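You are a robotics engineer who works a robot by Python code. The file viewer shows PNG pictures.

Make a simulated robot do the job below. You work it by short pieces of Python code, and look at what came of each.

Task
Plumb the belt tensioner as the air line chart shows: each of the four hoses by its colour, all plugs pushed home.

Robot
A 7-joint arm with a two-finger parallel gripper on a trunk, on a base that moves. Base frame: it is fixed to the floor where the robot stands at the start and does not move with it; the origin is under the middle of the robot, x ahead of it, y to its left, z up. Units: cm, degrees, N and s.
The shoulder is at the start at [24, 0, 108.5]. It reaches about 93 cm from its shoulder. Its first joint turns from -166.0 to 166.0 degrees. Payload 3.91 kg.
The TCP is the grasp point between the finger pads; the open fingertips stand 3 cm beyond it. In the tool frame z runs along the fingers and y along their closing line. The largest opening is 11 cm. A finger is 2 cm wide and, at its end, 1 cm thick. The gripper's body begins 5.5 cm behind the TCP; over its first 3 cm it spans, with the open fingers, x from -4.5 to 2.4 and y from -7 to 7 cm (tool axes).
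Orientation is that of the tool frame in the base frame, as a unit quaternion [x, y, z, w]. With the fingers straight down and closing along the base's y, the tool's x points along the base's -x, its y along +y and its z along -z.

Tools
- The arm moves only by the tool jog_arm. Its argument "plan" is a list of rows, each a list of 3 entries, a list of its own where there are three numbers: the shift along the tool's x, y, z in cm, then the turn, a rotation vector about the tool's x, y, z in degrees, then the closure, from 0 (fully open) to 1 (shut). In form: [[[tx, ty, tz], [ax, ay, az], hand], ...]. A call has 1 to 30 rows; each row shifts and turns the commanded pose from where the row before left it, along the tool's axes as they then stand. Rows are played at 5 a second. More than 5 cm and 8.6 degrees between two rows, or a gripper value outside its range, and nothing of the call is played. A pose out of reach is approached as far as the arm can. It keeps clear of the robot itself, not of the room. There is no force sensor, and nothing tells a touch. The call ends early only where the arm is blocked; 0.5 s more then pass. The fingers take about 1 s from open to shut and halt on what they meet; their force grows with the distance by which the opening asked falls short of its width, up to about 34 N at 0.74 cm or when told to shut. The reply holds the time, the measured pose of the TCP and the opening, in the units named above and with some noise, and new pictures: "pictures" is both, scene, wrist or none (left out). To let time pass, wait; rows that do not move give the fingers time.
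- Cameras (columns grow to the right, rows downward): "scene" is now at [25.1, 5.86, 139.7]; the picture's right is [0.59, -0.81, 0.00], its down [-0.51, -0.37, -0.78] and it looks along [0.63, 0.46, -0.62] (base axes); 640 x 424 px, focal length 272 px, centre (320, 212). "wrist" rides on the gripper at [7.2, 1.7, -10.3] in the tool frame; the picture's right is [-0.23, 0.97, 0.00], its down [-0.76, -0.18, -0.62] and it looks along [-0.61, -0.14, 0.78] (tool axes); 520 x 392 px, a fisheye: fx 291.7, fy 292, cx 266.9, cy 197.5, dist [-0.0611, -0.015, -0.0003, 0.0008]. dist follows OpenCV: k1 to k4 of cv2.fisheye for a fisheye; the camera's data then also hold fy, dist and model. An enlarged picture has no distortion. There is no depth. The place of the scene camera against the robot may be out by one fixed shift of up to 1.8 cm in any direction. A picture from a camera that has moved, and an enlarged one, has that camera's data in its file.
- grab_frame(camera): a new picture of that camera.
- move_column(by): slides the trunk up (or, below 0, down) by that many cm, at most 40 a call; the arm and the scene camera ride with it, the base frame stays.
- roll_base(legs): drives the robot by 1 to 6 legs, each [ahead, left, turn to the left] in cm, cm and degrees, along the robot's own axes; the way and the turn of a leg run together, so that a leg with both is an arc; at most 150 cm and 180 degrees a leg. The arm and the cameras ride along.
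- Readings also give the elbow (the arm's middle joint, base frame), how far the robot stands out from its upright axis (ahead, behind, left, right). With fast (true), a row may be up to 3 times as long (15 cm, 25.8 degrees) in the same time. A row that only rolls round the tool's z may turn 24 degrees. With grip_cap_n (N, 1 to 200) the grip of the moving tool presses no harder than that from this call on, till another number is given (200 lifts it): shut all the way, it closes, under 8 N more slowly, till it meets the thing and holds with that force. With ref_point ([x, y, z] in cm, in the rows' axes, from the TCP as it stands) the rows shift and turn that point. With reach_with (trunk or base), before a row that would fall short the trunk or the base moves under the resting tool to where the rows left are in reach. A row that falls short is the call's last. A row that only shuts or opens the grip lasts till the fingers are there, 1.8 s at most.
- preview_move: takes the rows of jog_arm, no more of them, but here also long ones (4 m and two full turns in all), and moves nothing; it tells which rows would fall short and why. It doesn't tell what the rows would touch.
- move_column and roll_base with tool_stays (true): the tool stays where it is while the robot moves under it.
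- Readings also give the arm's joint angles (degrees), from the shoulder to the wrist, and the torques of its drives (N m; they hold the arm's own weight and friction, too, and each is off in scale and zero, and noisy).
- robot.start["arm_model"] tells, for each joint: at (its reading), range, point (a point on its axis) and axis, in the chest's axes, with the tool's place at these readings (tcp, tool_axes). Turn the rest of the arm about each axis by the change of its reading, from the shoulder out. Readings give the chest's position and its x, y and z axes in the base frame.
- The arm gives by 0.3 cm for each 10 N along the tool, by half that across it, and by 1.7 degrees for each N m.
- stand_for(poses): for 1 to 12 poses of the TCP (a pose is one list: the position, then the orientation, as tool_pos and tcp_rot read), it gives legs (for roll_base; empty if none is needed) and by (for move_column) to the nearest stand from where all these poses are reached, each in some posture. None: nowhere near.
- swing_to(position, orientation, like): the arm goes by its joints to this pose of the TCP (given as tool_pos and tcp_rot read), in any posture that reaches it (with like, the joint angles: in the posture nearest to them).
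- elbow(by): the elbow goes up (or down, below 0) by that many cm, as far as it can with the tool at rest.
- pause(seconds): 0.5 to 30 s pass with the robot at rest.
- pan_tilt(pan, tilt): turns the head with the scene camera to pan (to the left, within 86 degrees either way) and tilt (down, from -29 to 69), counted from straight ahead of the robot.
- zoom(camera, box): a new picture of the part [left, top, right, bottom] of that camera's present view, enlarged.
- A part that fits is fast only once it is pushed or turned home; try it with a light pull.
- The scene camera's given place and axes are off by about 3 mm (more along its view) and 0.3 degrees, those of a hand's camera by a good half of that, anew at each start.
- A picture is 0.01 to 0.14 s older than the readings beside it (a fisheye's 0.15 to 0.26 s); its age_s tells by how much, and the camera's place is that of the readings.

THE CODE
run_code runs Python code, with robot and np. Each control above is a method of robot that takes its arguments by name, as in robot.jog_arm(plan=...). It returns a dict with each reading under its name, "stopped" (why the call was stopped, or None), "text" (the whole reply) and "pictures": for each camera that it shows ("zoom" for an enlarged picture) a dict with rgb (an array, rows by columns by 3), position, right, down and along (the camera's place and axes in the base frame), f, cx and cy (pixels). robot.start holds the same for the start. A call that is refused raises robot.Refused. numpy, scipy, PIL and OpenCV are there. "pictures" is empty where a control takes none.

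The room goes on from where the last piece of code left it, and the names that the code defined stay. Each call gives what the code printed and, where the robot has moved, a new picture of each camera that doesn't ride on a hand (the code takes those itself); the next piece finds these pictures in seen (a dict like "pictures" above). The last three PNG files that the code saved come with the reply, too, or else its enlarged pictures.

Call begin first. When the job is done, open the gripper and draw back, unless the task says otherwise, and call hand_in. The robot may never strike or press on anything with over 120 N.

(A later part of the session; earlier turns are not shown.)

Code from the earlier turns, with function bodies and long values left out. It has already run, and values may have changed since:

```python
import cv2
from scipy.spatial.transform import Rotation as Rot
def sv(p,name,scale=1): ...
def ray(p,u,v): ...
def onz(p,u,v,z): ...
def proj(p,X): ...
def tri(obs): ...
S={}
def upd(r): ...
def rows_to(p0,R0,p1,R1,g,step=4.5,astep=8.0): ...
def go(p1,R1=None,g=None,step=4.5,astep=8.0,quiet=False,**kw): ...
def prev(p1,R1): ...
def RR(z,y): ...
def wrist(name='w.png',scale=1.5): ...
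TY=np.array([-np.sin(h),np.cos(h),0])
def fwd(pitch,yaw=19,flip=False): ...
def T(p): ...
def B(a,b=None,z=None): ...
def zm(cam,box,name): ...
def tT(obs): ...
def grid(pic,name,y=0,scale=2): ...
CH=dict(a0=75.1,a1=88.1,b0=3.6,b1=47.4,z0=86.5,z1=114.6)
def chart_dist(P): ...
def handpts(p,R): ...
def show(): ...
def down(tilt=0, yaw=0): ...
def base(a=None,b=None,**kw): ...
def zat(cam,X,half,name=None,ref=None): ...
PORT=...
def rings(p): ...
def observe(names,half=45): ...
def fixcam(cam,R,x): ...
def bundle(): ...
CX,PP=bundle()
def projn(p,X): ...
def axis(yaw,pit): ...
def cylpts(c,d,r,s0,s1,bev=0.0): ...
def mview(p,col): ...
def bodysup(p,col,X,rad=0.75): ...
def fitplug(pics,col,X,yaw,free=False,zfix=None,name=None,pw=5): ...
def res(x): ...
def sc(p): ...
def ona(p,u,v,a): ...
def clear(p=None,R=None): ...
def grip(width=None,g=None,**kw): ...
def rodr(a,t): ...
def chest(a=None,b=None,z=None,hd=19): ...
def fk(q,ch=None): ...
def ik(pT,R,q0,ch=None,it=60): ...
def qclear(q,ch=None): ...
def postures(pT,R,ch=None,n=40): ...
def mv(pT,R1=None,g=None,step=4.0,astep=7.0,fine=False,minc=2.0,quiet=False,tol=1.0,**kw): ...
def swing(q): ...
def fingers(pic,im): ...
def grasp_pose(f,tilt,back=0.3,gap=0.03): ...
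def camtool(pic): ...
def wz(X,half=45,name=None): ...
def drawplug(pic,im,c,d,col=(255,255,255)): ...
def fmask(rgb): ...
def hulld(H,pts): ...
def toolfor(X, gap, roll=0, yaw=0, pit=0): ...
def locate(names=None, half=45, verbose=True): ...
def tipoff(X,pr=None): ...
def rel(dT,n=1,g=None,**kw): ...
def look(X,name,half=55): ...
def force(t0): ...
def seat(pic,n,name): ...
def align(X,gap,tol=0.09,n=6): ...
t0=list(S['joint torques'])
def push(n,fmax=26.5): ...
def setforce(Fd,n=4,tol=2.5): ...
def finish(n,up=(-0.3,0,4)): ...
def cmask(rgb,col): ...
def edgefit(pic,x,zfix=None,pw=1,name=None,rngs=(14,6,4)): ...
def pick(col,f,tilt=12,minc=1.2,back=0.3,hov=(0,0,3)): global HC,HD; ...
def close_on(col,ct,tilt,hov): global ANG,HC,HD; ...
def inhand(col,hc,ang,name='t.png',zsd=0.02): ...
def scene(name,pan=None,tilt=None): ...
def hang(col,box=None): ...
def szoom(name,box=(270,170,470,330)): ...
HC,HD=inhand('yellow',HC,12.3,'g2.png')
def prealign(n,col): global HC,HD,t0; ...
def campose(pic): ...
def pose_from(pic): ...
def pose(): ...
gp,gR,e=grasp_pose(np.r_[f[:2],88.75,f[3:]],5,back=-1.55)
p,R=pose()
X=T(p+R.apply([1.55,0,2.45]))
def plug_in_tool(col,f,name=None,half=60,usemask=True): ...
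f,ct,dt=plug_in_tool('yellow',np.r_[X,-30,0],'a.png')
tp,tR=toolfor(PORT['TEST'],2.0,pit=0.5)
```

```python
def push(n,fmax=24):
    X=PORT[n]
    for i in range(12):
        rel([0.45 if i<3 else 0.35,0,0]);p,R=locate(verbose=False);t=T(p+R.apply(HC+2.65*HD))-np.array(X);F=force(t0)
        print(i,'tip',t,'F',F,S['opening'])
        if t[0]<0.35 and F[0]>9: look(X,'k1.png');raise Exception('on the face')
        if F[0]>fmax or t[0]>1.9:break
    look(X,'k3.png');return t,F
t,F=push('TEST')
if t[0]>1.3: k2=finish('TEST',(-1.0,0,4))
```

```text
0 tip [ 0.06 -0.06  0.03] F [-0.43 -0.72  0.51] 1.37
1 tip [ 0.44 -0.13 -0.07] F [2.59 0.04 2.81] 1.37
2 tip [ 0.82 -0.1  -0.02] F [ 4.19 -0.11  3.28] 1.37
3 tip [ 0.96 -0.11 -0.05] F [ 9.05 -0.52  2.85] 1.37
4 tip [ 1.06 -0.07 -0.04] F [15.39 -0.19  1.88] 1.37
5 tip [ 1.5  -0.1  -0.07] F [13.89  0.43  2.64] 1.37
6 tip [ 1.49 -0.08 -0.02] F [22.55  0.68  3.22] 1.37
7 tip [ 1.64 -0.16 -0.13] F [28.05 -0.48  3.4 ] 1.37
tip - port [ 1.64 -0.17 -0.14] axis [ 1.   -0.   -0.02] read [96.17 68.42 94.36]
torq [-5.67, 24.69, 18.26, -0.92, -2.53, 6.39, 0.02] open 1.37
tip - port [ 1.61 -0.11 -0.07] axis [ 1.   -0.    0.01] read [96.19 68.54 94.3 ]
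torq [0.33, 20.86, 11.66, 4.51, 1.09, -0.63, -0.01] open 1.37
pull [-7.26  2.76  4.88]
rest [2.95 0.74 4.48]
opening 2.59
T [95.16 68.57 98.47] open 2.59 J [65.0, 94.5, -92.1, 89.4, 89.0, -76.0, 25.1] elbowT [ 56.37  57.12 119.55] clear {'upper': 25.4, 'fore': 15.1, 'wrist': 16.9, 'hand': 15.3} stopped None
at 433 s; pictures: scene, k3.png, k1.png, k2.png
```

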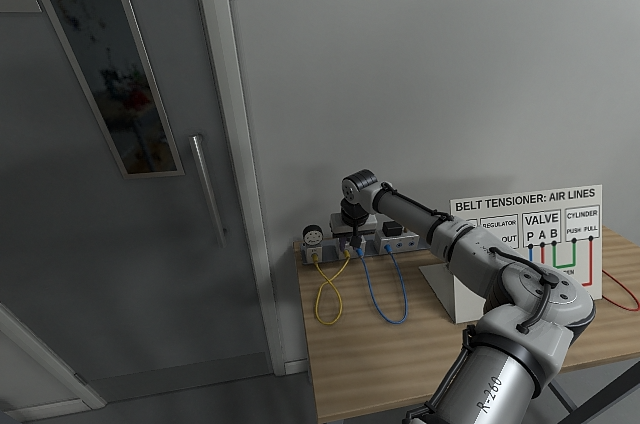

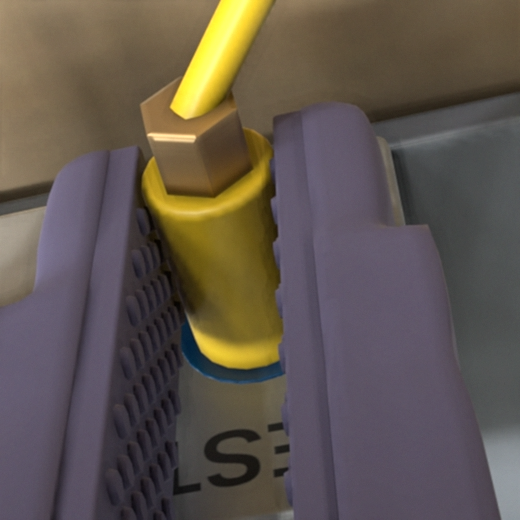

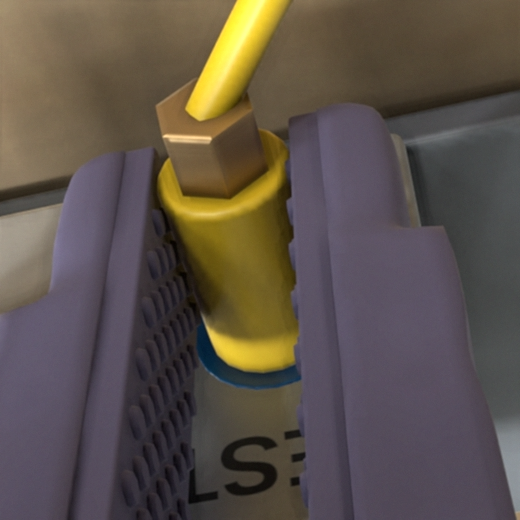

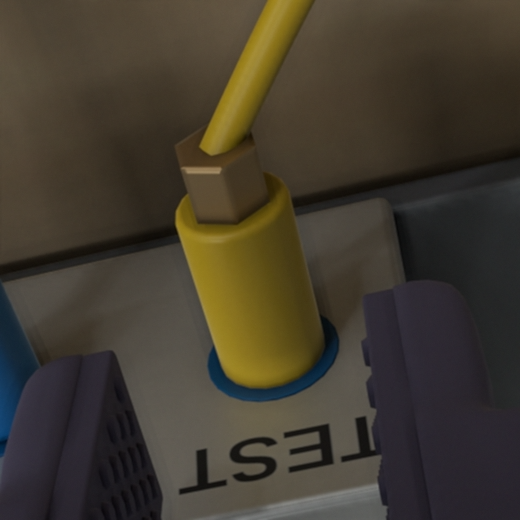

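```python
mv([90,68,108],down(15,-30),step=3,quiet=True)
print(prev(B(88,66,112),down(20,-85)))
mv([88,66,112],down(20,-85),step=3);upd(robot.pause(seconds=0.5))
c1=wrist('a.png');c1=fixcam(c1,pose()[1],CX)
mv([95,62,104],down(20,-95),step=3);upd(robot.pause(seconds=0.5))
c2=wrist('b.png');c2=fixcam(c2,pose()[1],CX)
```

```text
every row is in reach
T [ 88.04  66.   111.9 ] open 2.59 J [67.1, 110.8, -87.0, 95.2, 92.5, -98.6, 112.2] elbowT [ 54.01  58.47 129.48] clear {'upper': 32.4, 'fore': 24.1, 'wrist': 18.5, 'hand': 16.7} stopped None
T [ 95.37  62.15 104.  ] open 2.59 J [55.6, 103.5, -97.2, 75.0, 86.7, -94.3, 113.1] elbowT [ 60.64  61.21 124.81] clear {'upper': 25.8, 'fore': 17.0, 'wrist': 15.3, 'hand': 13.2} stopped None
at 439 s; pictures: scene, a.png, b.png
```

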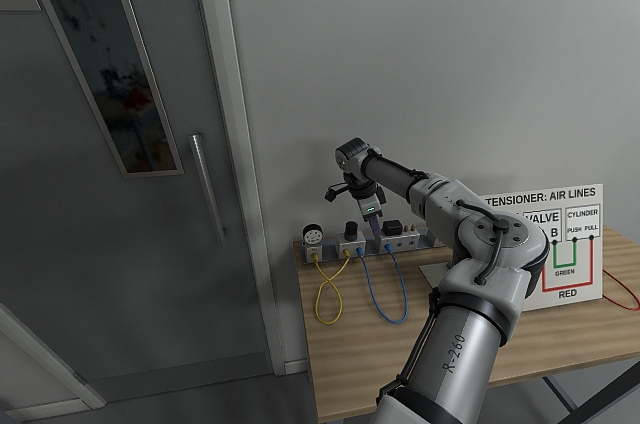

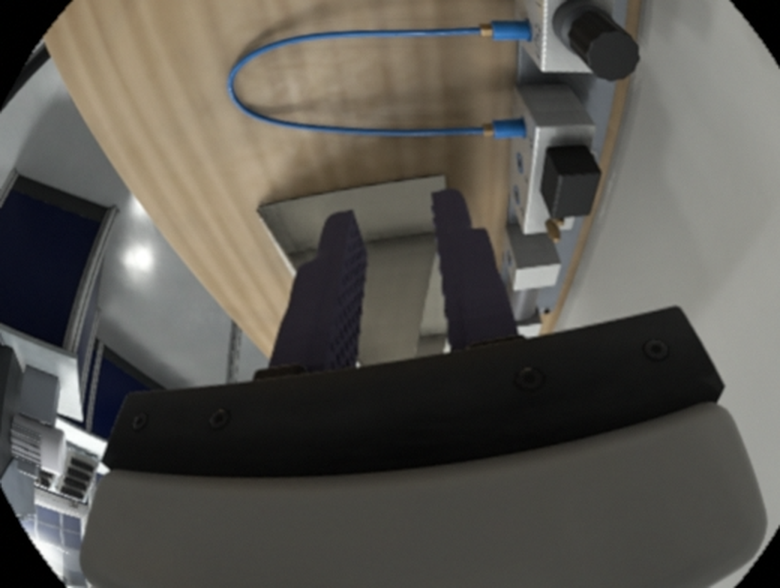

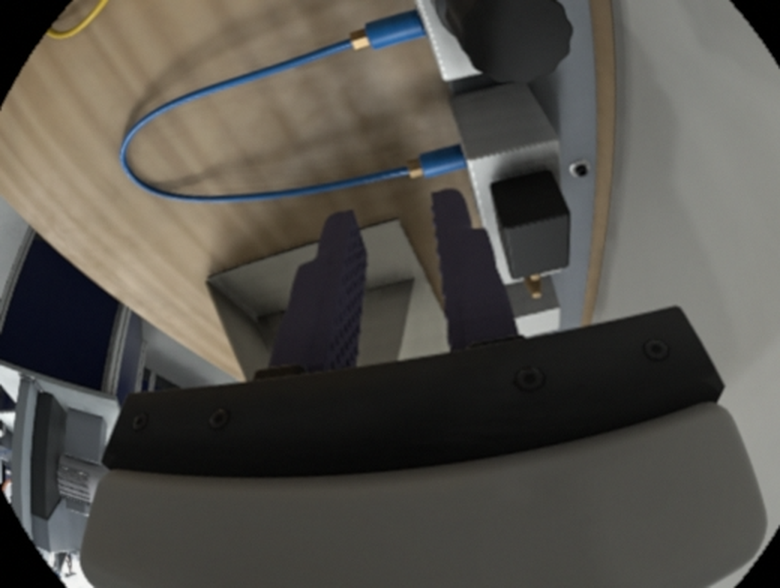

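```python
print('wedge bottom rear',T(onz(c2,413/1.5,281/1.5,88.3)),'front',T(onz(c2,258/1.5,317/1.5,88.3)),'foot',T(onz(c2,400/1.5,221/1.5,88.3)),T(onz(c2,207/1.5,279/1.5,88.3)))
for pp,tl,yw in (([88,62,112],50,-70),([88,62,112],45,-60),([86,60,116],40,-70)):
    print(prev(B(pp),down(tl,yw))[:60],clear(B(pp),down(tl,yw)))
mv([88,62,112],down(45,-60),step=3);grip(g=0)
c3=wrist('a.png');c3=fixcam(c3,pose()[1],CX)
```

```text
wedge bottom rear [90.7  38.75 88.3 ] front [73.73 39.17 88.3 ] foot [92.06 47.28 88.3 ] [73.03 47.33 88.3 ]
every row is in reach {'upper': np.float64(25.4), 'fore': np.float64(24.2), 'wrist': np.float64(17.8), 'hand': np.float64(11.7)}
every row is in reach {'upper': np.float64(25.4), 'fore': np.float64(24.1), 'wrist': np.float64(17.0), 'hand': np.float64(11.9)}
every row is in reach {'upper': np.float64(25.4), 'fore': np.float64(24.3), 'wrist': np.float64(16.6), 'hand': np.float64(9.8)}
T [ 87.62  61.76 112.05] open 2.59 J [76.2, 109.2, -87.7, 112.9, 63.7, -90.8, 97.7] elbowT [ 49.28  55.89 128.61] clear {'upper': 35.3, 'fore': 25.1, 'wrist': 16.8, 'hand': 11.7} stopped None
opening 11.03
at 442 s; pictures: scene, a.png
```

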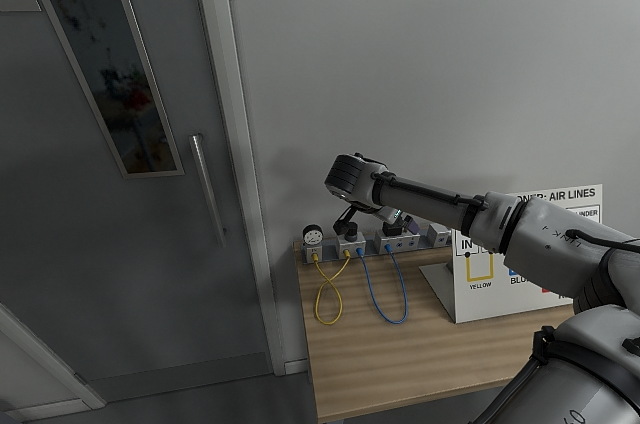

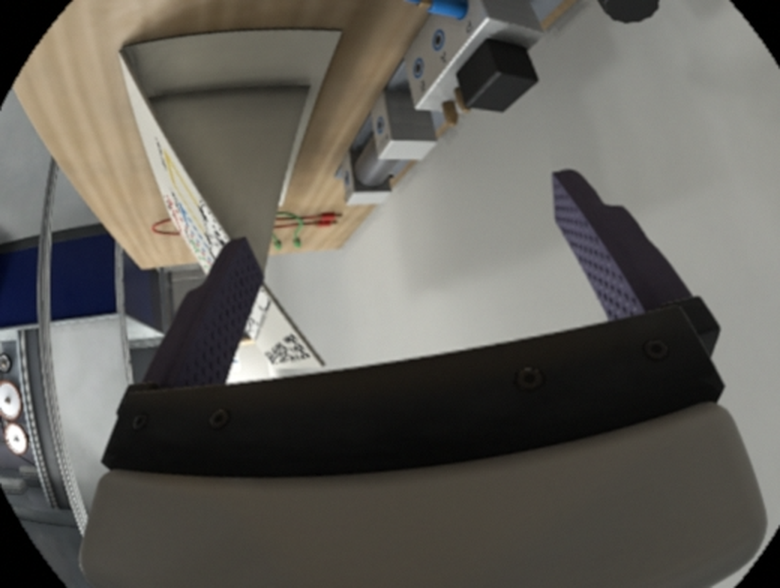

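```python
def onb(p,u,v,b):
    o,d=ray(p,u,v);return T(o+d*(b-o@TY)/(d@TY))
print('apex',onb(c3,266/1.5,278/1.5,39),'top corner',onb(c3,324/1.5,365/1.5,47.35),'front corner',onb(c3,121/1.5,52/1.5,47.35))
U=np.array([14.9,0,26.5]);U/=np.linalg.norm(U);NB=np.array([U[2],0,-U[0]])
top=np.array([87.9,26.35,114.6]);GP=top-1.5*U
for sg in(1,-1):
    Rg=RR(-B(U),sg*B(NB));print('sg',sg,'cam toward',T(Rg.apply([1,0,0])))
    for ba in(14,22):
        for bb in(10,26,45,60):
            ch=chest(ba,bb);out=[]
            for q0 in([60,120,-70,80,100,-90,0],[60,120,-70,80,100,-90,120],[60,120,-70,80,100,-90,-100]):
                q=ik(GP,Rg,q0,ch)
                if q is None:continue
                q2=ik(GP-[11,0,0],Rg,q,ch);q3=ik(GP+7*U,Rg,q,ch)
                out.append((q.round().astype(int).tolist(),T(fk(q,ch)[2][3]).round().tolist(),None if q2 is None else q2.round().astype(int).tolist(),q3 is not None))
            print(ba,bb,out[:1])
```

```text
apex [ 85.58  39.   106.97] top corner [ 87.77  47.35 114.27] front corner [73.05 47.35 88.94]
sg 1 cam toward [ 0.  1. -0.]
14 10 [([20, 114, -101, 70, 139, -108, 141], [71.0, 2.0, 131.0], [33, 120, -95, 98, 145, -96, 152], False)]
14 26 [([39, 116, -100, 77, 135, -111, 128], [66.0, 8.0, 132.0], [55, 121, -92, 104, 141, -102, 136], False)]
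14 45 [([51, 116, -106, 68, 127, -115, 104], [61.0, 22.0, 132.0], [71, 123, -99, 96, 133, -107, 110], False)]
14 60 []
22 10 [([29, 120, -98, 91, 145, -98, 148], [75.0, -2.0, 134.0], [40, 124, -89, 113, 150, -89, 157], True)]
22 26 [([50, 121, -96, 97, 140, -103, 134], [69.0, 4.0, 135.0], [66, 124, -85, 119, 145, -97, 140], True)]
22 45 [([66, 118, -97, 89, 129, -112, 111], [62.0, 17.0, 133.0], [86, 123, -89, 111, 133, -106, 113], False)]
22 60 [([69, 117, -105, 71, 119, -115, 87], [61.0, 31.0, 132.0], [89, 123, -100, 94, 123, -109, 89], False)]
sg -1 cam toward [-0. -1.  0.]
14 10 [([21, 104, -87, 70, 127, -115, -32], [72.0, 1.0, 126.0], [32, 105, -82, 98, 134, -106, -17], False)]
14 26 [([40, 110, -92, 77, 129, -115, -48], [67.0, 7.0, 129.0], [55, 113, -86, 104, 136, -107, -37], False)]
14 45 [([51, 116, -106, 68, 127, -115, -76], [61.0, 22.0, 132.0], [71, 123, -99, 96, 133, -107, -70], False)]
14 60 []
22 10 [([29, 104, -82, 91, 132, -109, -20], [78.0, -4.0, 126.0], [37, 105, -77, 113, 138, -100, -7], True)]
22 26 [([50, 104, -81, 97, 130, -115, -34], [71.0, 2.0, 126.0], [62, 105, -75, 119, 137, -109, -24], True)]
22 45 [([67, 114, -93, 89, 126, -115, -66], [63.0, 16.0, 131.0], [85, 117, -85, 111, 130, -111, -62], False)]
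22 60 [([69, 117, -105, 71, 119, -115, -93], [61.0, 31.0, 132.0], [89, 123, -100, 94, 123, -109, -91], False)]
at 442 s; pictures: none, as the robot has not moved
```

```python
grip(4.0)
mv([84,66,128],down(20,0),step=3)
upd(robot.elbow(by=15));show()
base(14,26);base(23,26)
Rg=RR(-B(U),-B(NB))
mv([90,24,127],down(0,45),step=3)
upd(robot.elbow(by=15));show()
print(prev(B(GP+7.5*U),Rg))
r=robot.pan_tilt(pan=0,tilt=35)
```

```text
opening 4.03
T [ 84.02  66.1  128.15] open 4.03 J [79.7, 108.5, -59.9, 94.1, 104.7, -97.9, 22.1] elbowT [ 46.83  55.62 129.88] clear {'upper': 38.0, 'fore': 32.7, 'wrist': 25.8, 'hand': 20.7} stopped None
T [ 83.98  65.96 128.08] open 4.03 J [81.2, 111.5, -62.3, 93.7, 107.6, -95.1, 21.1] elbowT [ 46.01  56.06 131.12] clear {'upper': 39.4, 'fore': 33.3, 'wrist': 25.9, 'hand': 20.7} stopped None
base [14.2  25.78  0.  ] 19.1
T [ 84.42   3.99 128.12] open 4.03 J [81.2, 111.4, -62.2, 93.7, 107.5, -95.1, 21.2] elbowT [ 46.32  -5.9  131.06] clear {'upper': 38.2, 'fore': 29.6, 'wrist': 19.5, 'hand': 11.0} stopped None
base [23.42 25.88  0.  ] 19.0
T [ 93.29   4.23 128.12] open 4.03 J [81.2, 111.4, -62.2, 93.7, 107.5, -95.1, 21.2] elbowT [ 55.24  -5.75 131.15] clear {'upper': 30.5, 'fore': 25.8, 'wrist': 18.6, 'hand': 11.7} stopped None
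T [ 90.18  23.9  126.87] open 4.03 J [59.0, 116.1, -64.5, 96.5, 120.7, -109.6, 4.1] elbowT [ 66.18   0.61 133.57] clear {'upper': 23.1, 'fore': 22.7, 'wrist': 17.9, 'hand': 9.3} stopped None
T [ 90.2   23.99 126.96] open 4.03 J [62.7, 123.7, -70.0, 96.5, 126.8, -102.7, -0.6] elbowT [ 63.26   1.97 137.53] clear {'upper': 27.4, 'fore': 25.5, 'wrist': 17.9, 'hand': 9.4} stopped None
every row is in reach
at 458 s; pictures: scene
```

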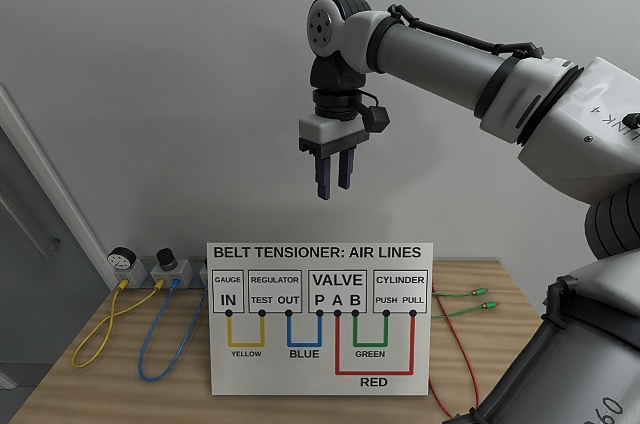

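```python
ch0=sc(seen['scene']);ch0z=szoom('s1.png',(170,225,470,424))
mv(GP+7.5*U,Rg,step=2,minc=1.5);upd(robot.pause(seconds=0.6))
w=wrist();cz=wz(top,110,'a.png')
im=cz['rgb'].copy()
cv2.polylines(im,[projn(cz,np.array([B(top+[0,b_,0]) for b_ in (-8,0,20)])).round().astype(np.int32)],False,(255,0,0),1);fingers(cz,im);sv(im,'a.png',1.4)
```

```text
T [ 90.87  26.27 119.84] open 4.03 J [46.6, 118.0, -88.0, 85.0, 138.2, -115.6, -45.1] elbowT [ 71.39   6.07 133.6 ] clear {'upper': 19.1, 'fore': 16.6, 'wrist': 11.6, 'hand': 3.2} stopped None
at 460 s; pictures: scene, s1.png, w.png, a.png
```

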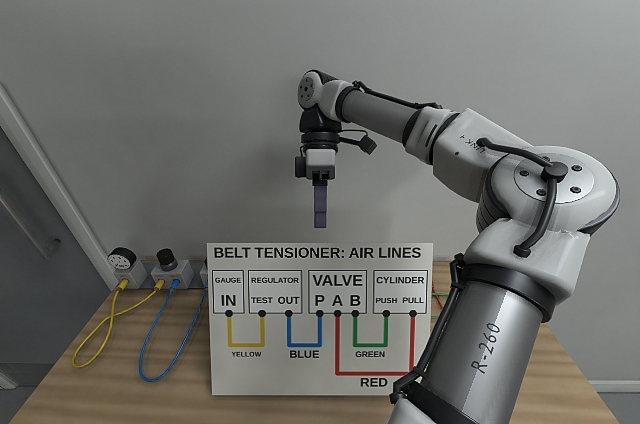

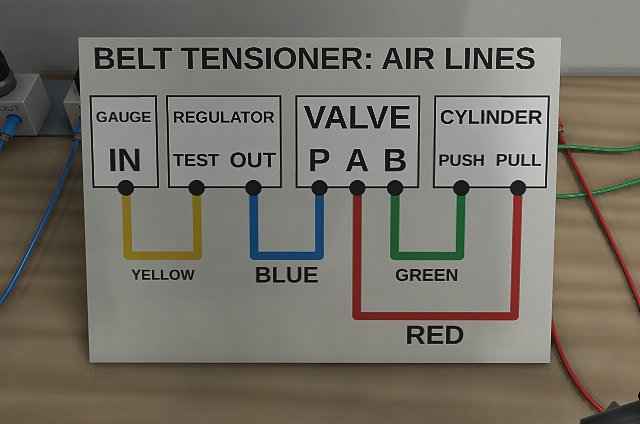

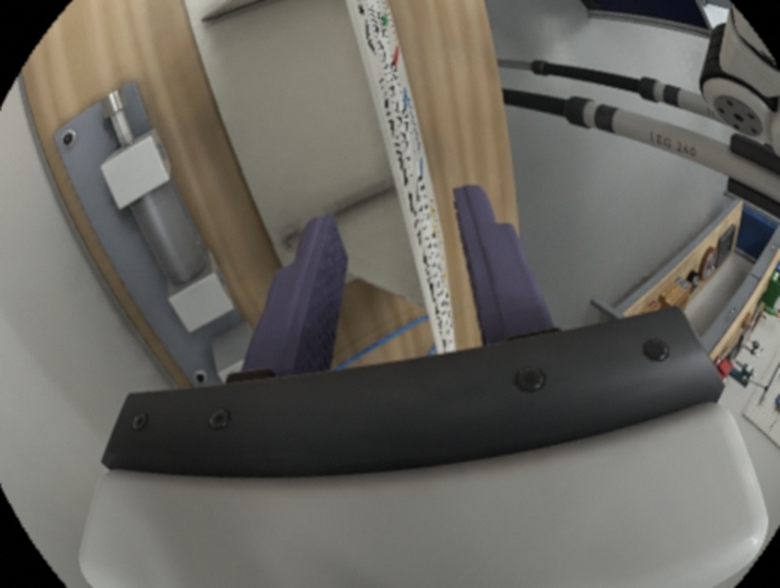

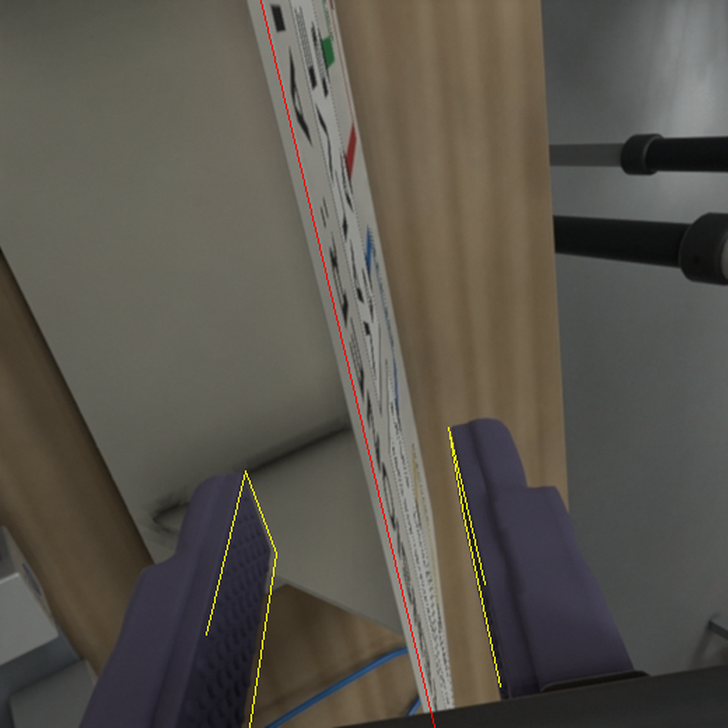

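```python
upd(robot.elbow(by=6));show()
GP=top-1.5*U+0.2*NB
mv(GP+3*U,Rg,step=1.5,minc=-9);upd(robot.pause(seconds=0.5))
mv(GP,Rg,step=1.5,minc=-9);upd(robot.pause(seconds=0.5))
cz=wz(top,80,'a.png');tq0=list(S['joint torques']);print(tq0,T(pose()[0]))
grip(1.2);wz(top,80,'b.png');print(S['joint torques'])
```

```text
T [ 90.88  26.32 119.87] open 4.03 J [46.4, 123.4, -94.0, 85.0, 142.2, -112.1, -49.6] elbowT [ 70.34   6.88 136.29] clear {'upper': 21.8, 'fore': 18.0, 'wrist': 11.6, 'hand': 3.2} stopped None
T [ 88.66  26.51 115.73] open 4.03 J [50.0, 116.8, -89.3, 93.3, 138.1, -110.0, -42.9] elbowT [ 70.54   3.86 132.65] clear {'upper': 19.0, 'fore': 14.2, 'wrist': 7.1, 'hand': 0.9} stopped None
T [ 87.28  26.44 113.22] open 4.03 J [51.8, 115.0, -89.8, 98.3, 136.4, -107.1, -41.2] elbowT [ 69.97   2.83 131.79] clear {'upper': 18.9, 'fore': 12.2, 'wrist': 4.0, 'hand': 0.8} stopped None
[0.8, 17.5, 9.27, -0.63, 0.34, -0.38, 0.05] [ 87.27  26.3  113.24]
opening 1.25
[0.74, 17.21, 8.88, -0.49, 0.4, -0.4, 0.04]
at 465 s; pictures: scene, a.png, b.png
```

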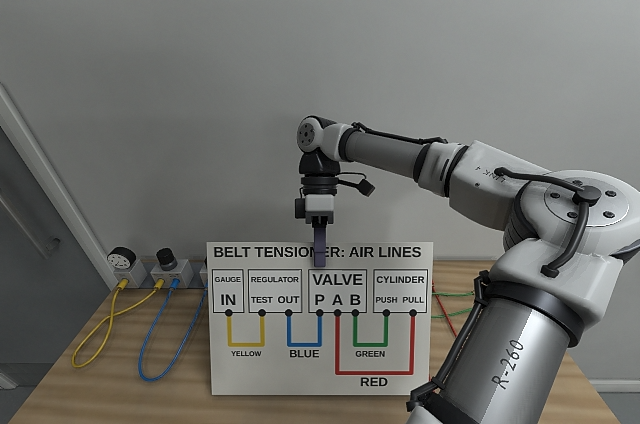

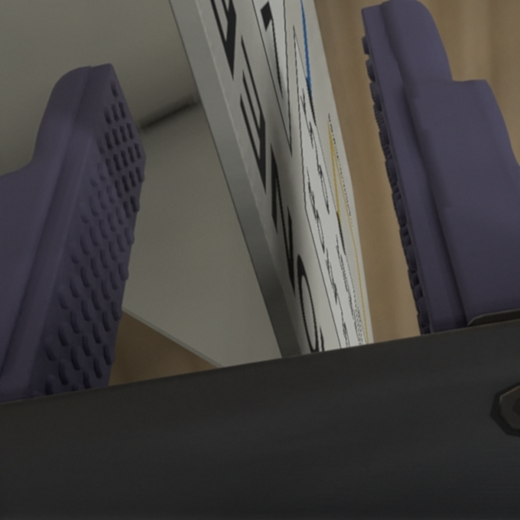

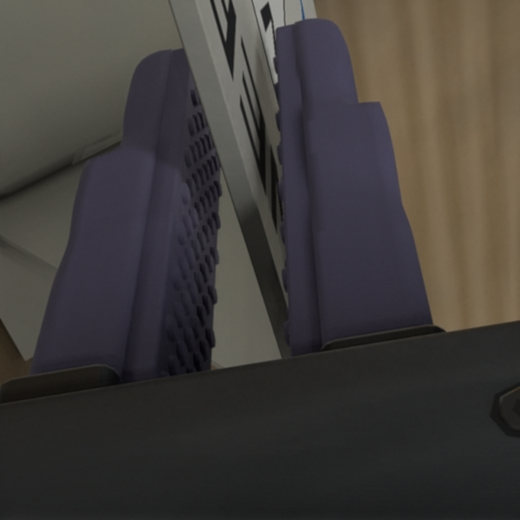

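```python
def wrench(t0):
    q=S['joint angles'];p,Rm,pts,ax=fk(q);J=np.c_[np.cross(ax,p-pts)/100,ax]
    dt=np.array(S['joint torques'])-np.array(t0);W=np.array([1,1,1,1,4,4,4.])
    x=np.linalg.lstsq(J*W[:,None],dt*W,rcond=None)[0];return T(x[:3]),T(x[3:])
grip(g=1.0);pc0,Rc0=pose();print(T(pc0),wrench(tq0))
for i in range(3):
    rel([0,0,0.25]);upd(robot.pause(seconds=0.6));F,M=wrench(tq0);print(T(pose()[0]-pc0),F,M,S['opening'])
    if F[2]>20:break
wz(top,80,'b.png');szoom('s1.png',(170,225,470,424))
```

```text
opening 0.27
[ 87.37  26.33 113.22] (array([-1.11, -0.51, -0.26]), array([ 0.08, -0.08, -0.07]))
[0.04 0.05 0.15] [2.46 0.59 1.88] [-0.06  0.72  0.05] 0.27
[-0.05 -0.02  0.31] [2.32 0.58 2.31] [0.02 0.65 0.01] 0.27
[-0.07  0.02  0.61] [ 0.29 -0.08  2.45] [ 0.08  0.2  -0.04] 0.27
at 470 s; pictures: scene, b.png, s1.png
```

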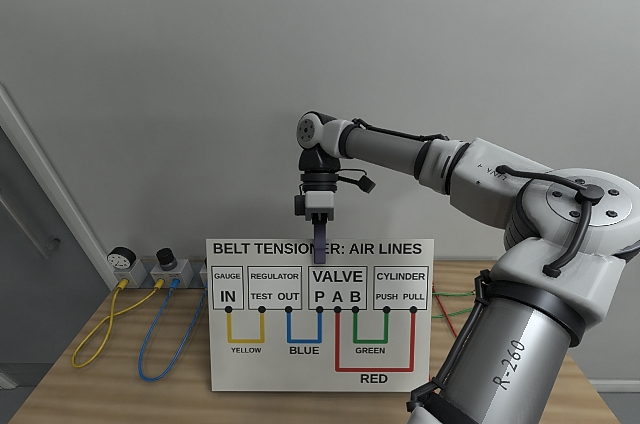

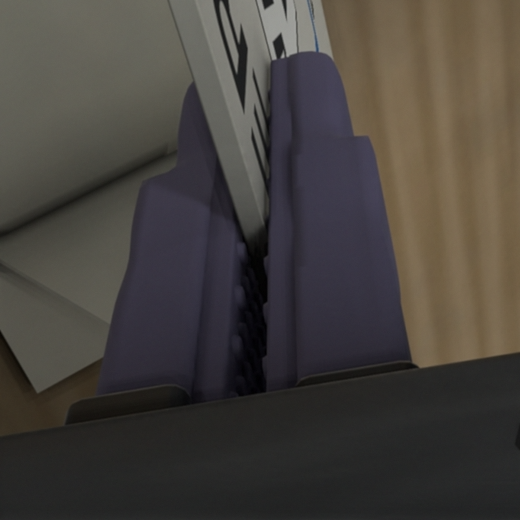

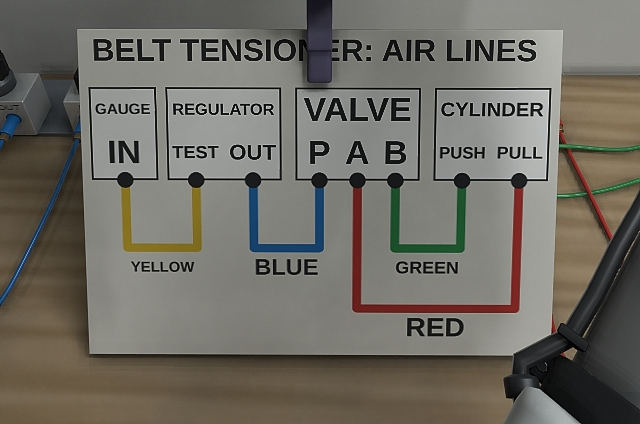

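```python
PC0=T(pc0);RC0=Rc0;CH0=dict(CH)
def setchart(da):
    CH.update(CH0);CH['a0']+=da;CH['a1']+=da
setchart(-100)
mv(PC0+[0,0,1.3],RC0,step=1,quiet=True)
mv(PC0+[-13,0,1.3],RC0,step=1.0);upd(robot.pause(seconds=0.6));print(wrench(tq0));tq1=list(S['joint torques'])
mv(PC0+[-13,0,0.3],RC0,step=0.5,quiet=True);upd(robot.pause(seconds=0.6));print(T(pose()[0])-PC0,wrench(tq1))
mv(PC0+[-13,0,-0.05],RC0,step=0.5,quiet=True);upd(robot.pause(seconds=0.6));print(T(pose()[0])-PC0,wrench(tq1))
setchart(-13);show()
r=robot.pan_tilt(pan=0,tilt=50)
```

```text
T [ 74.2   26.29 114.57] open 0.27 J [66.6, 110.5, -74.7, 123.0, 142.0, -105.6, -26.4] elbowT [ 63.5   -3.21 129.93] clear {'upper': 53.3, 'fore': 73.2, 'wrist': 87.2, 'hand': 83.4} stopped None
(array([ 1.18, -1.82, -2.78]), array([ 0.64,  0.97, -0.21]))
[-12.75   0.01   0.3 ] (array([-1.3 ,  0.84, -0.08]), array([-0.14, -0.19,  0.04]))
[-13.12   0.05   0.12] (array([-2.48, -0.31, -1.74]), array([-0.  , -0.39, -0.02]))
T [ 74.22  26.36 113.23] open 0.27 J [66.4, 109.5, -75.8, 123.9, 140.3, -104.6, -26.3] elbowT [ 63.79  -3.24 129.6 ] clear {'upper': 13.2, 'fore': 11.3, 'wrist': 4.1, 'hand': 0.9} stopped None
at 479 s; pictures: scene
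```

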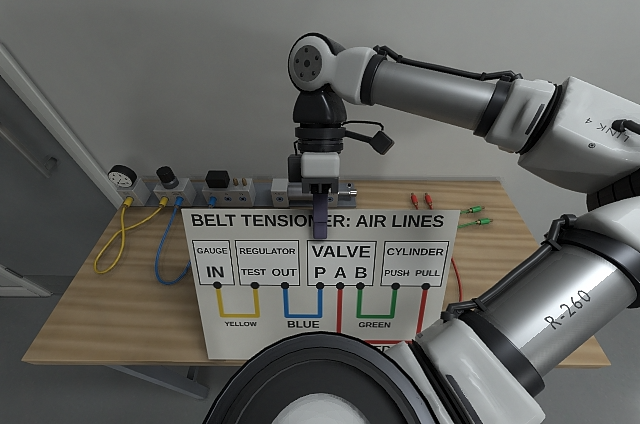

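```python
grip(1.0);grip(4.0)
pA=T(pose()[0])
mv(pA+8*U,RC0,step=1.5,minc=-9)
mv([84,22,128],down(0,45),step=3)
upd(robot.elbow(by=10));show()
ch1=scene('s1.png',0,45)
```

```text
opening 0.9
opening 4.04
T [ 78.08  26.4  120.17] open 4.04 J [62.1, 114.1, -72.3, 111.2, 144.9, -112.4, -28.7] elbowT [ 64.96  -0.73 132.1 ] clear {'upper': 13.7, 'fore': 14.9, 'wrist': 12.0, 'hand': 3.6} stopped None
T [ 84.07  22.21 127.99] open 4.04 J [71.2, 119.7, -59.4, 105.7, 128.8, -106.7, 3.8] elbowT [ 59.66  -1.68 135.64] clear {'upper': 18.2, 'fore': 21.3, 'wrist': 20.6, 'hand': 13.0} stopped None
T [ 84.07  22.2  127.97] open 4.04 J [71.2, 119.7, -59.4, 105.7, 128.8, -106.7, 3.7] elbowT [ 59.66  -1.68 135.64] clear {'upper': 18.2, 'fore': 21.3, 'wrist': 20.6, 'hand': 13.0} stopped None
at 486 s; pictures: scene, s1.png
```

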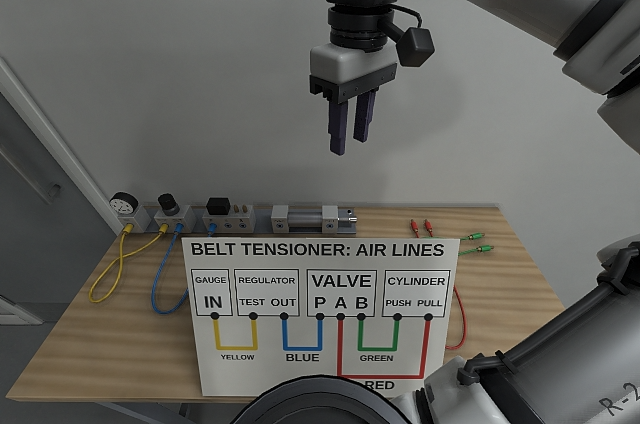

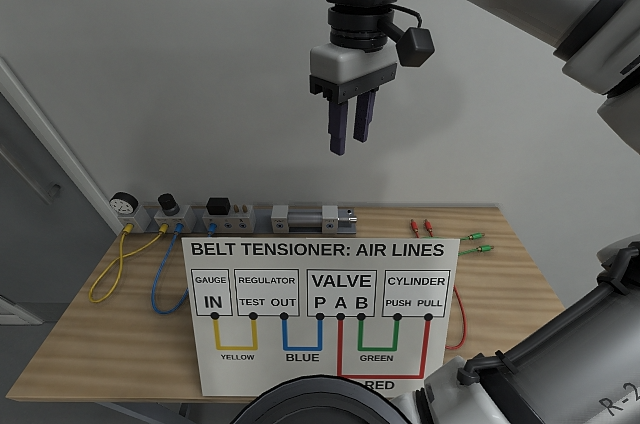

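```python
def segd(P,a0,z0,a1,z1,b0,b1):
    u=np.array([a1-a0,z1-z0]);L=np.linalg.norm(u);u/=L
    q=np.c_[P[:,0]-a0,P[:,2]-z0];t=np.clip(q@u,0,L);d=q-t[:,None]*u
    db=np.maximum(0,np.maximum(b0-P[:,1],P[:,1]-b1));return np.sqrt((d**2).sum(1)+db**2)
def chart_dist(P):
    P=np.atleast_2d(P);da=CH['a0']-CH0['a0']
    return np.minimum(segd(P,CH['a0'],CH['z0'],CH['a1'],CH['z1'],CH['b0'],CH['b1']),segd(P,90.8+da,88,85.6+da,107,13.5,39.2))
def simpath(pT,R1):
    p,R=pose();q=np.array(S['joint angles']);rv=(R.inv()*R1).as_rotvec();p1=B(pT);cs=[]
    for t in np.linspace(0,1,11)[1:]:
        q2=ik(T(p+(p1-p)*t),R*Rot.from_rotvec(rv*t),q)
        if q2 is None:return None,None,None
        q=q2;c,e=qclear(q);cs.append(c)
    return min(cs),q,e
def mvs(pT,R1=None,minc=2.0,**kw):
    R1=pose()[1] if R1 is None else R1
    c,q,e=simpath(pT,R1)
    if c is None or c<minc:raise Exception(f'predicted clearance {c} {q} {e}')
    mv(pT,R1,minc=minc,**kw)
    if not kw.get('quiet'):print('   predicted',round(c,1),'elbow',e.round(1))
def elb(by=12):
    if S['joint angles'][1]<119:upd(robot.elbow(by=by))
grip(2.6)
base(20,8)
mvs([92,-14,118],down(10,-30),step=3);elb()
ps5=scene('s1.png',-25,45)
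```

```text
opening 2.56
base [19.82  8.62  0.  ] 19.2
T [ 80.6    4.49 127.93] open 2.56 J [71.2, 119.7, -59.4, 105.7, 128.8, -106.7, 3.6] elbowT [ 56.07 -19.33 135.83] clear {'upper': 22.0, 'fore': 26.4, 'wrist': 19.6, 'hand': 11.3} stopped None
T [ 91.88 -13.76 117.55] open 2.56 J [76.0, 111.6, -77.8, 94.4, 105.1, -93.3, 52.1] elbowT [ 55.24 -23.12 130.51] clear {'upper': 21.7, 'fore': 25.3, 'wrist': 22.8, 'hand': 17.2} stopped None
   predicted 11.2 elbow [ 54.1 -21.1 134.3]
at 494 s; pictures: scene, s1.png
```

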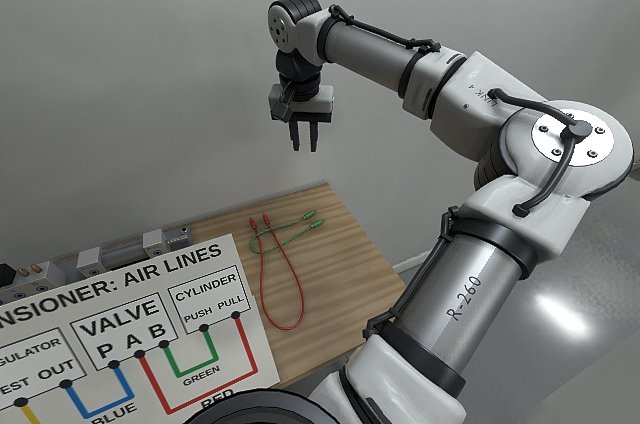

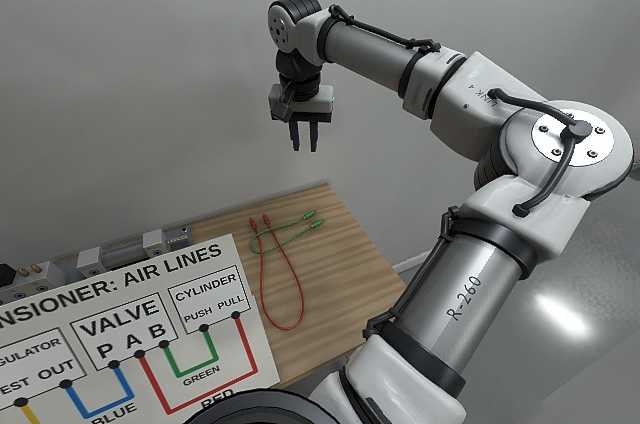

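```python
G1=T(onz(ps5,309,214,88.75));G2=T(onz(ps5,316,224,88.75));print(G1,G2,T(onz(ps5,253,224,88.75)),T(onz(ps5,267,219,88.75)))
mvs([G1[0]-1,G1[1]-1,99],down(12,-75),step=3);elb()
upd(robot.pause(seconds=0.5))
gz=wz((G1+G2)/2,75,'a.png')
fg1=fitplug([gz],'green',G1,-80,pw=2,zfix=88.75);fg1=edgefit(gz,fg1,zfix=88.75,name='b.png')
w=wrist()
```

```text
[ 97.63 -16.37  88.75] [ 93.05 -16.6   88.75] [100.7   -0.1   88.75] [100.92  -4.36  88.75]
T [ 96.73 -17.32  99.07] open 2.56 J [66.7, 101.7, -98.2, 88.9, 89.9, -83.1, 97.3] elbowT [ 60.91 -22.79 123.25] clear {'upper': 19.2, 'fore': 19.7, 'wrist': 23.7, 'hand': 21.9} stopped None
   predicted 16.3 elbow [ 61.  -22.2 124.9]
green fit [ 97.38 -16.16  88.74 -76.89  -3.33] rms 0.017
edge fit [ 97.4  -16.24  88.55 -76.72   3.32] med 0.0
at 499 s; pictures: scene, a.png, b.png, w.png
```

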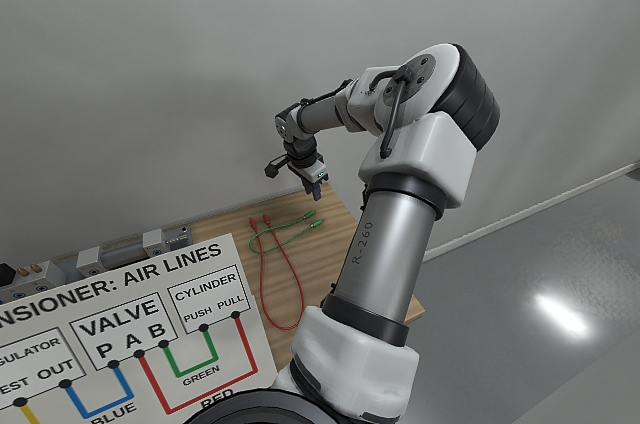

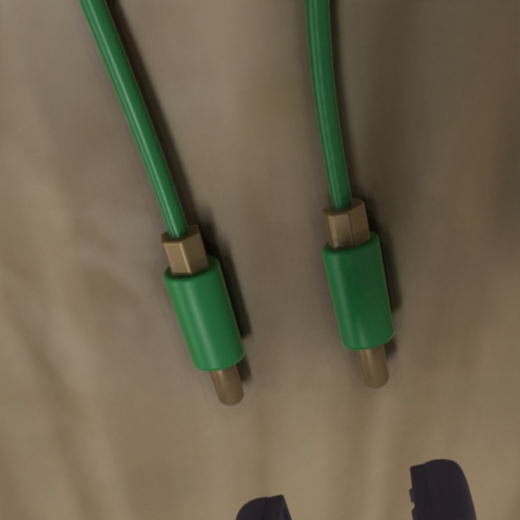

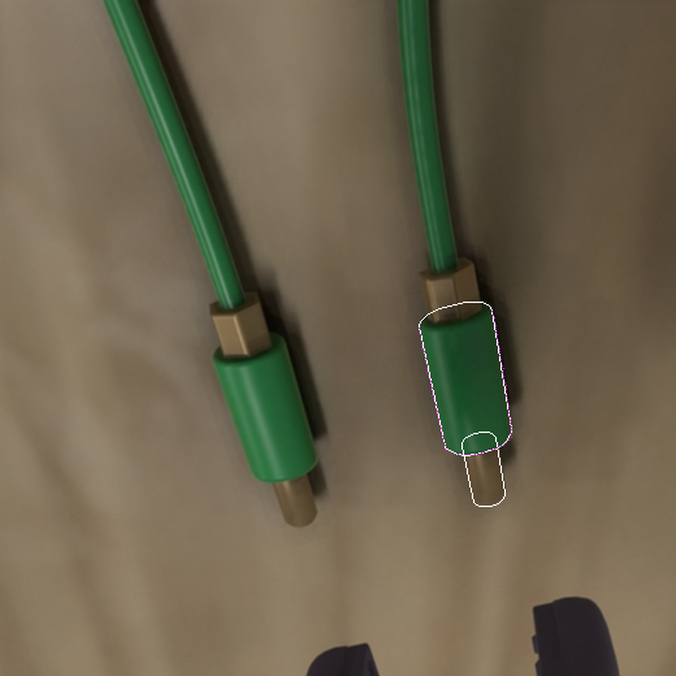

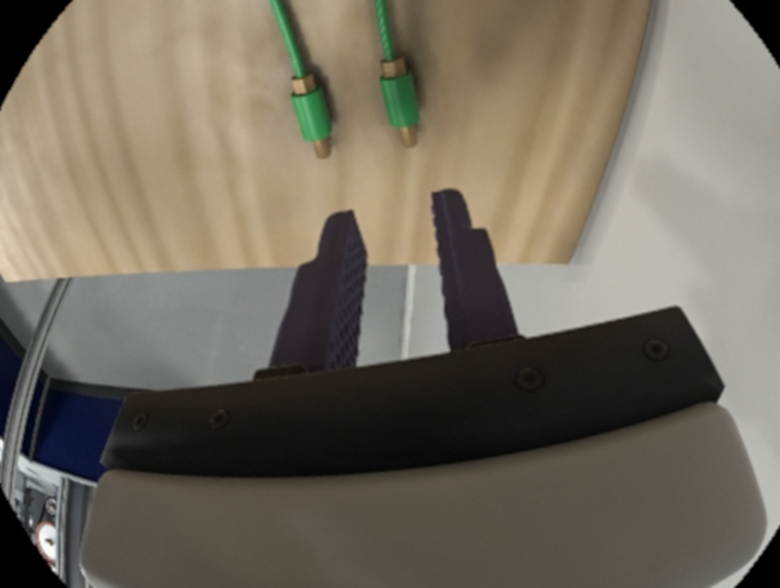

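```python
pick('green',fg1)
elb()
mvs([97,-10,106],down(15,-50),step=2);elb();scene('s1.png')
mvs([95,2,115],down(20,-15),step=2);elb();scene('s2.png')
```

```text
green fit [ 97.46 -16.31  88.75 -77.41   0.27] rms 0.009
edge fit [ 97.46 -16.29  88.74 -76.54   3.47] med 0.0
   in tool [ 0.35 -0.07  5.36] yaw -0.1 ang 8.6
green fit [ 97.42 -16.34  88.75 -77.13  -0.09] rms 0.01
edge fit [ 97.44 -16.32  88.76 -76.87   1.23] med 0.0
   in tool [0.09 0.1  4.02] yaw 0.1 ang 10.9
T [ 97.19 -15.5   91.14] open 2.56 J [59.3, 107.0, -117.0, 88.5, 96.4, -67.1, 103.1] elbowT [ 64.11 -20.19 125.53] clear {'upper': 18.1, 'fore': 17.5, 'wrist': 22.9, 'hand': 24.8} stopped None
green fit [ 97.28 -16.46  88.75 -77.08  -1.33] rms 0.011
edge fit [ 97.31 -16.43  88.73 -76.97   1.49] med 0.0
   in tool [-0.23 -0.02  2.62] yaw 0.1 ang 10.7
opening 1.38
in hand [-0.25 -0.05  2.61] score 0.92
open 1.38
T [ 96.95 -10.04 105.78] open 1.38 J [64.9, 116.9, -100.6, 97.6, 100.7, -74.2, 81.4] elbowT [ 60.57 -19.35 132.21] clear {'upper': 20.4, 'fore': 17.3, 'wrist': 19.3, 'hand': 14.5} stopped None
   predicted 14.7 elbow [ 60.6 -17.1 135.6]
T [ 94.98   1.75 114.91] open 1.38 J [63.7, 107.8, -75.9, 107.6, 93.5, -87.6, 61.7] elbowT [ 61.73 -20.69 128.1 ] clear {'upper': 19.5, 'fore': 16.2, 'wrist': 15.2, 'hand': 9.7} stopped None
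   predicted 9.7 elbow [ 59.  -17.3 136.6]
at 512 s; pictures: scene, g2.png, s1.png, s2.png
```

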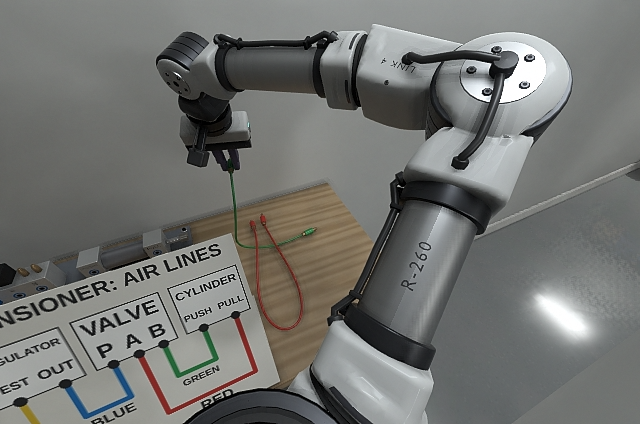

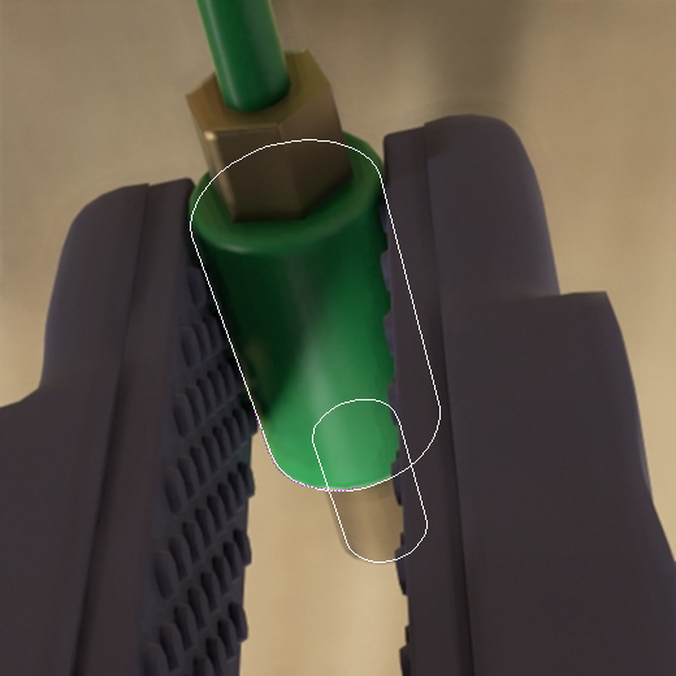

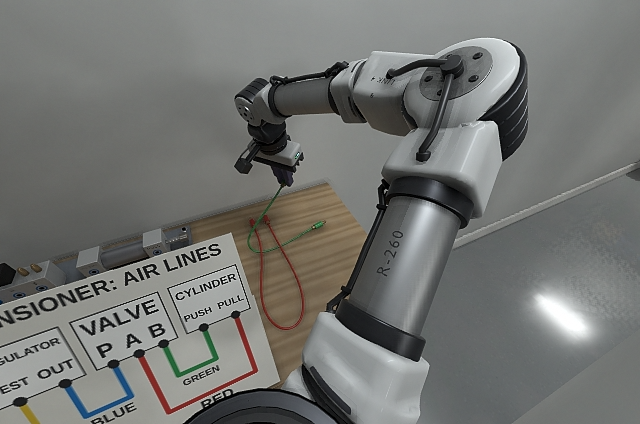

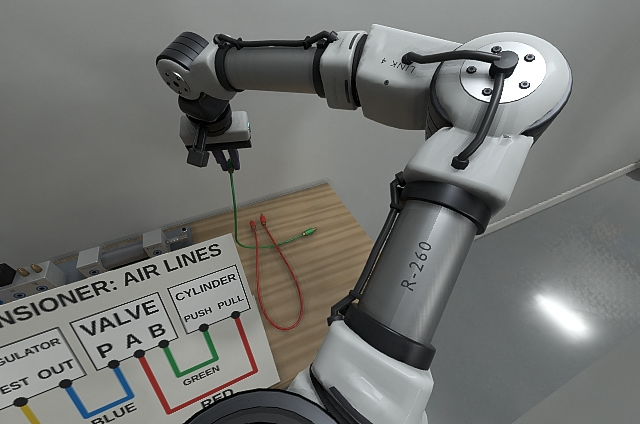

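```python
ANG=11.2
mvs([95,11,118],down(18,0),step=1.2);elb();szoom('s1.png',(200,170,380,340))
mvs([95,19,119],down(16,5),step=1.2);elb();szoom('s2.png',(200,170,380,340))
```

```text
T [ 95.07  11.19 118.02] open 1.38 J [52.9, 109.7, -73.1, 104.1, 98.3, -90.4, 55.2] elbowT [ 66.62 -16.34 129.5 ] clear {'upper': 17.1, 'fore': 16.2, 'wrist': 17.0, 'hand': 12.0} stopped None
   predicted 9.8 elbow [ 63.1 -14.6 136.4]
T [ 95.06  19.03 119.15] open 1.38 J [43.2, 114.7, -76.4, 99.5, 103.5, -88.8, 55.7] elbowT [ 69.69 -11.21 132.26] clear {'upper': 15.0, 'fore': 16.5, 'wrist': 17.9, 'hand': 13.2} stopped None
   predicted 12.1 elbow [ 67.1 -10.  136.8]
at 518 s; pictures: scene, s1.png, s2.png
```

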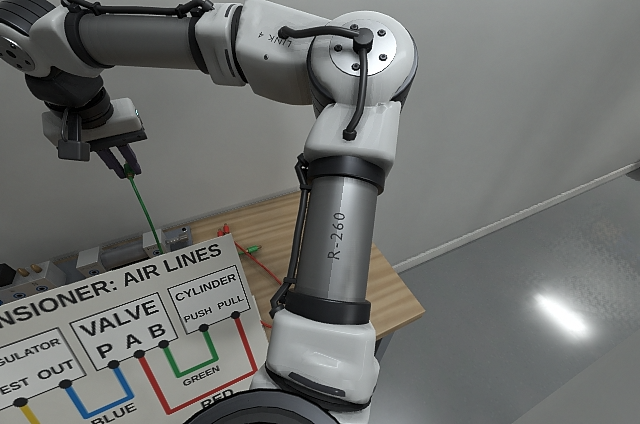

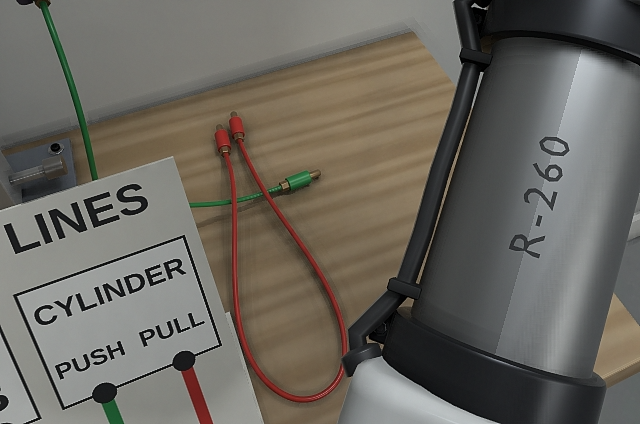

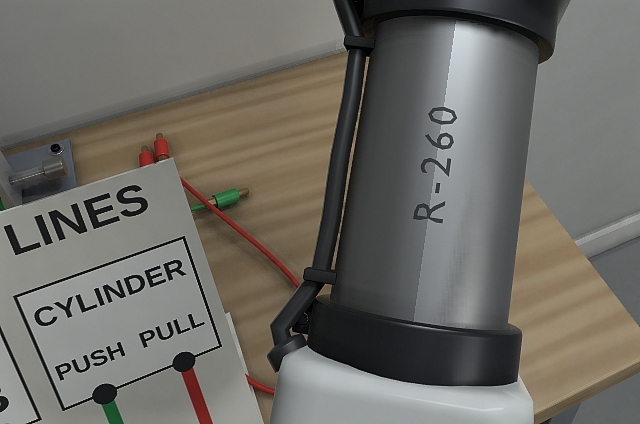

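```python
mvs([94,12,121],down(20,0),step=1.5);elb()
base(20,-14,tool_stays=True);elb()
ps6=scene('s1.png',10,45)
```

```text
T [ 94.15  11.95 121.13] open 1.38 J [52.0, 109.0, -67.9, 104.2, 97.5, -94.8, 56.3] elbowT [ 67.08 -16.08 129.29] clear {'upper': 16.8, 'fore': 17.1, 'wrist': 18.0, 'hand': 13.6} stopped None
   predicted 13.2 elbow [ 62.5 -14.4 137.2]
base [ 19.78 -13.73   0.  ] 19.0
T [ 94.17  11.93 121.15] open 1.38 J [20.2, 123.1, -86.1, 89.9, 104.1, -87.1, 71.7] elbowT [ 72.91 -21.02 136.3 ] clear {'upper': 24.5, 'fore': 21.4, 'wrist': 18.0, 'hand': 13.6} stopped None
at 528 s; pictures: scene, s1.png
```

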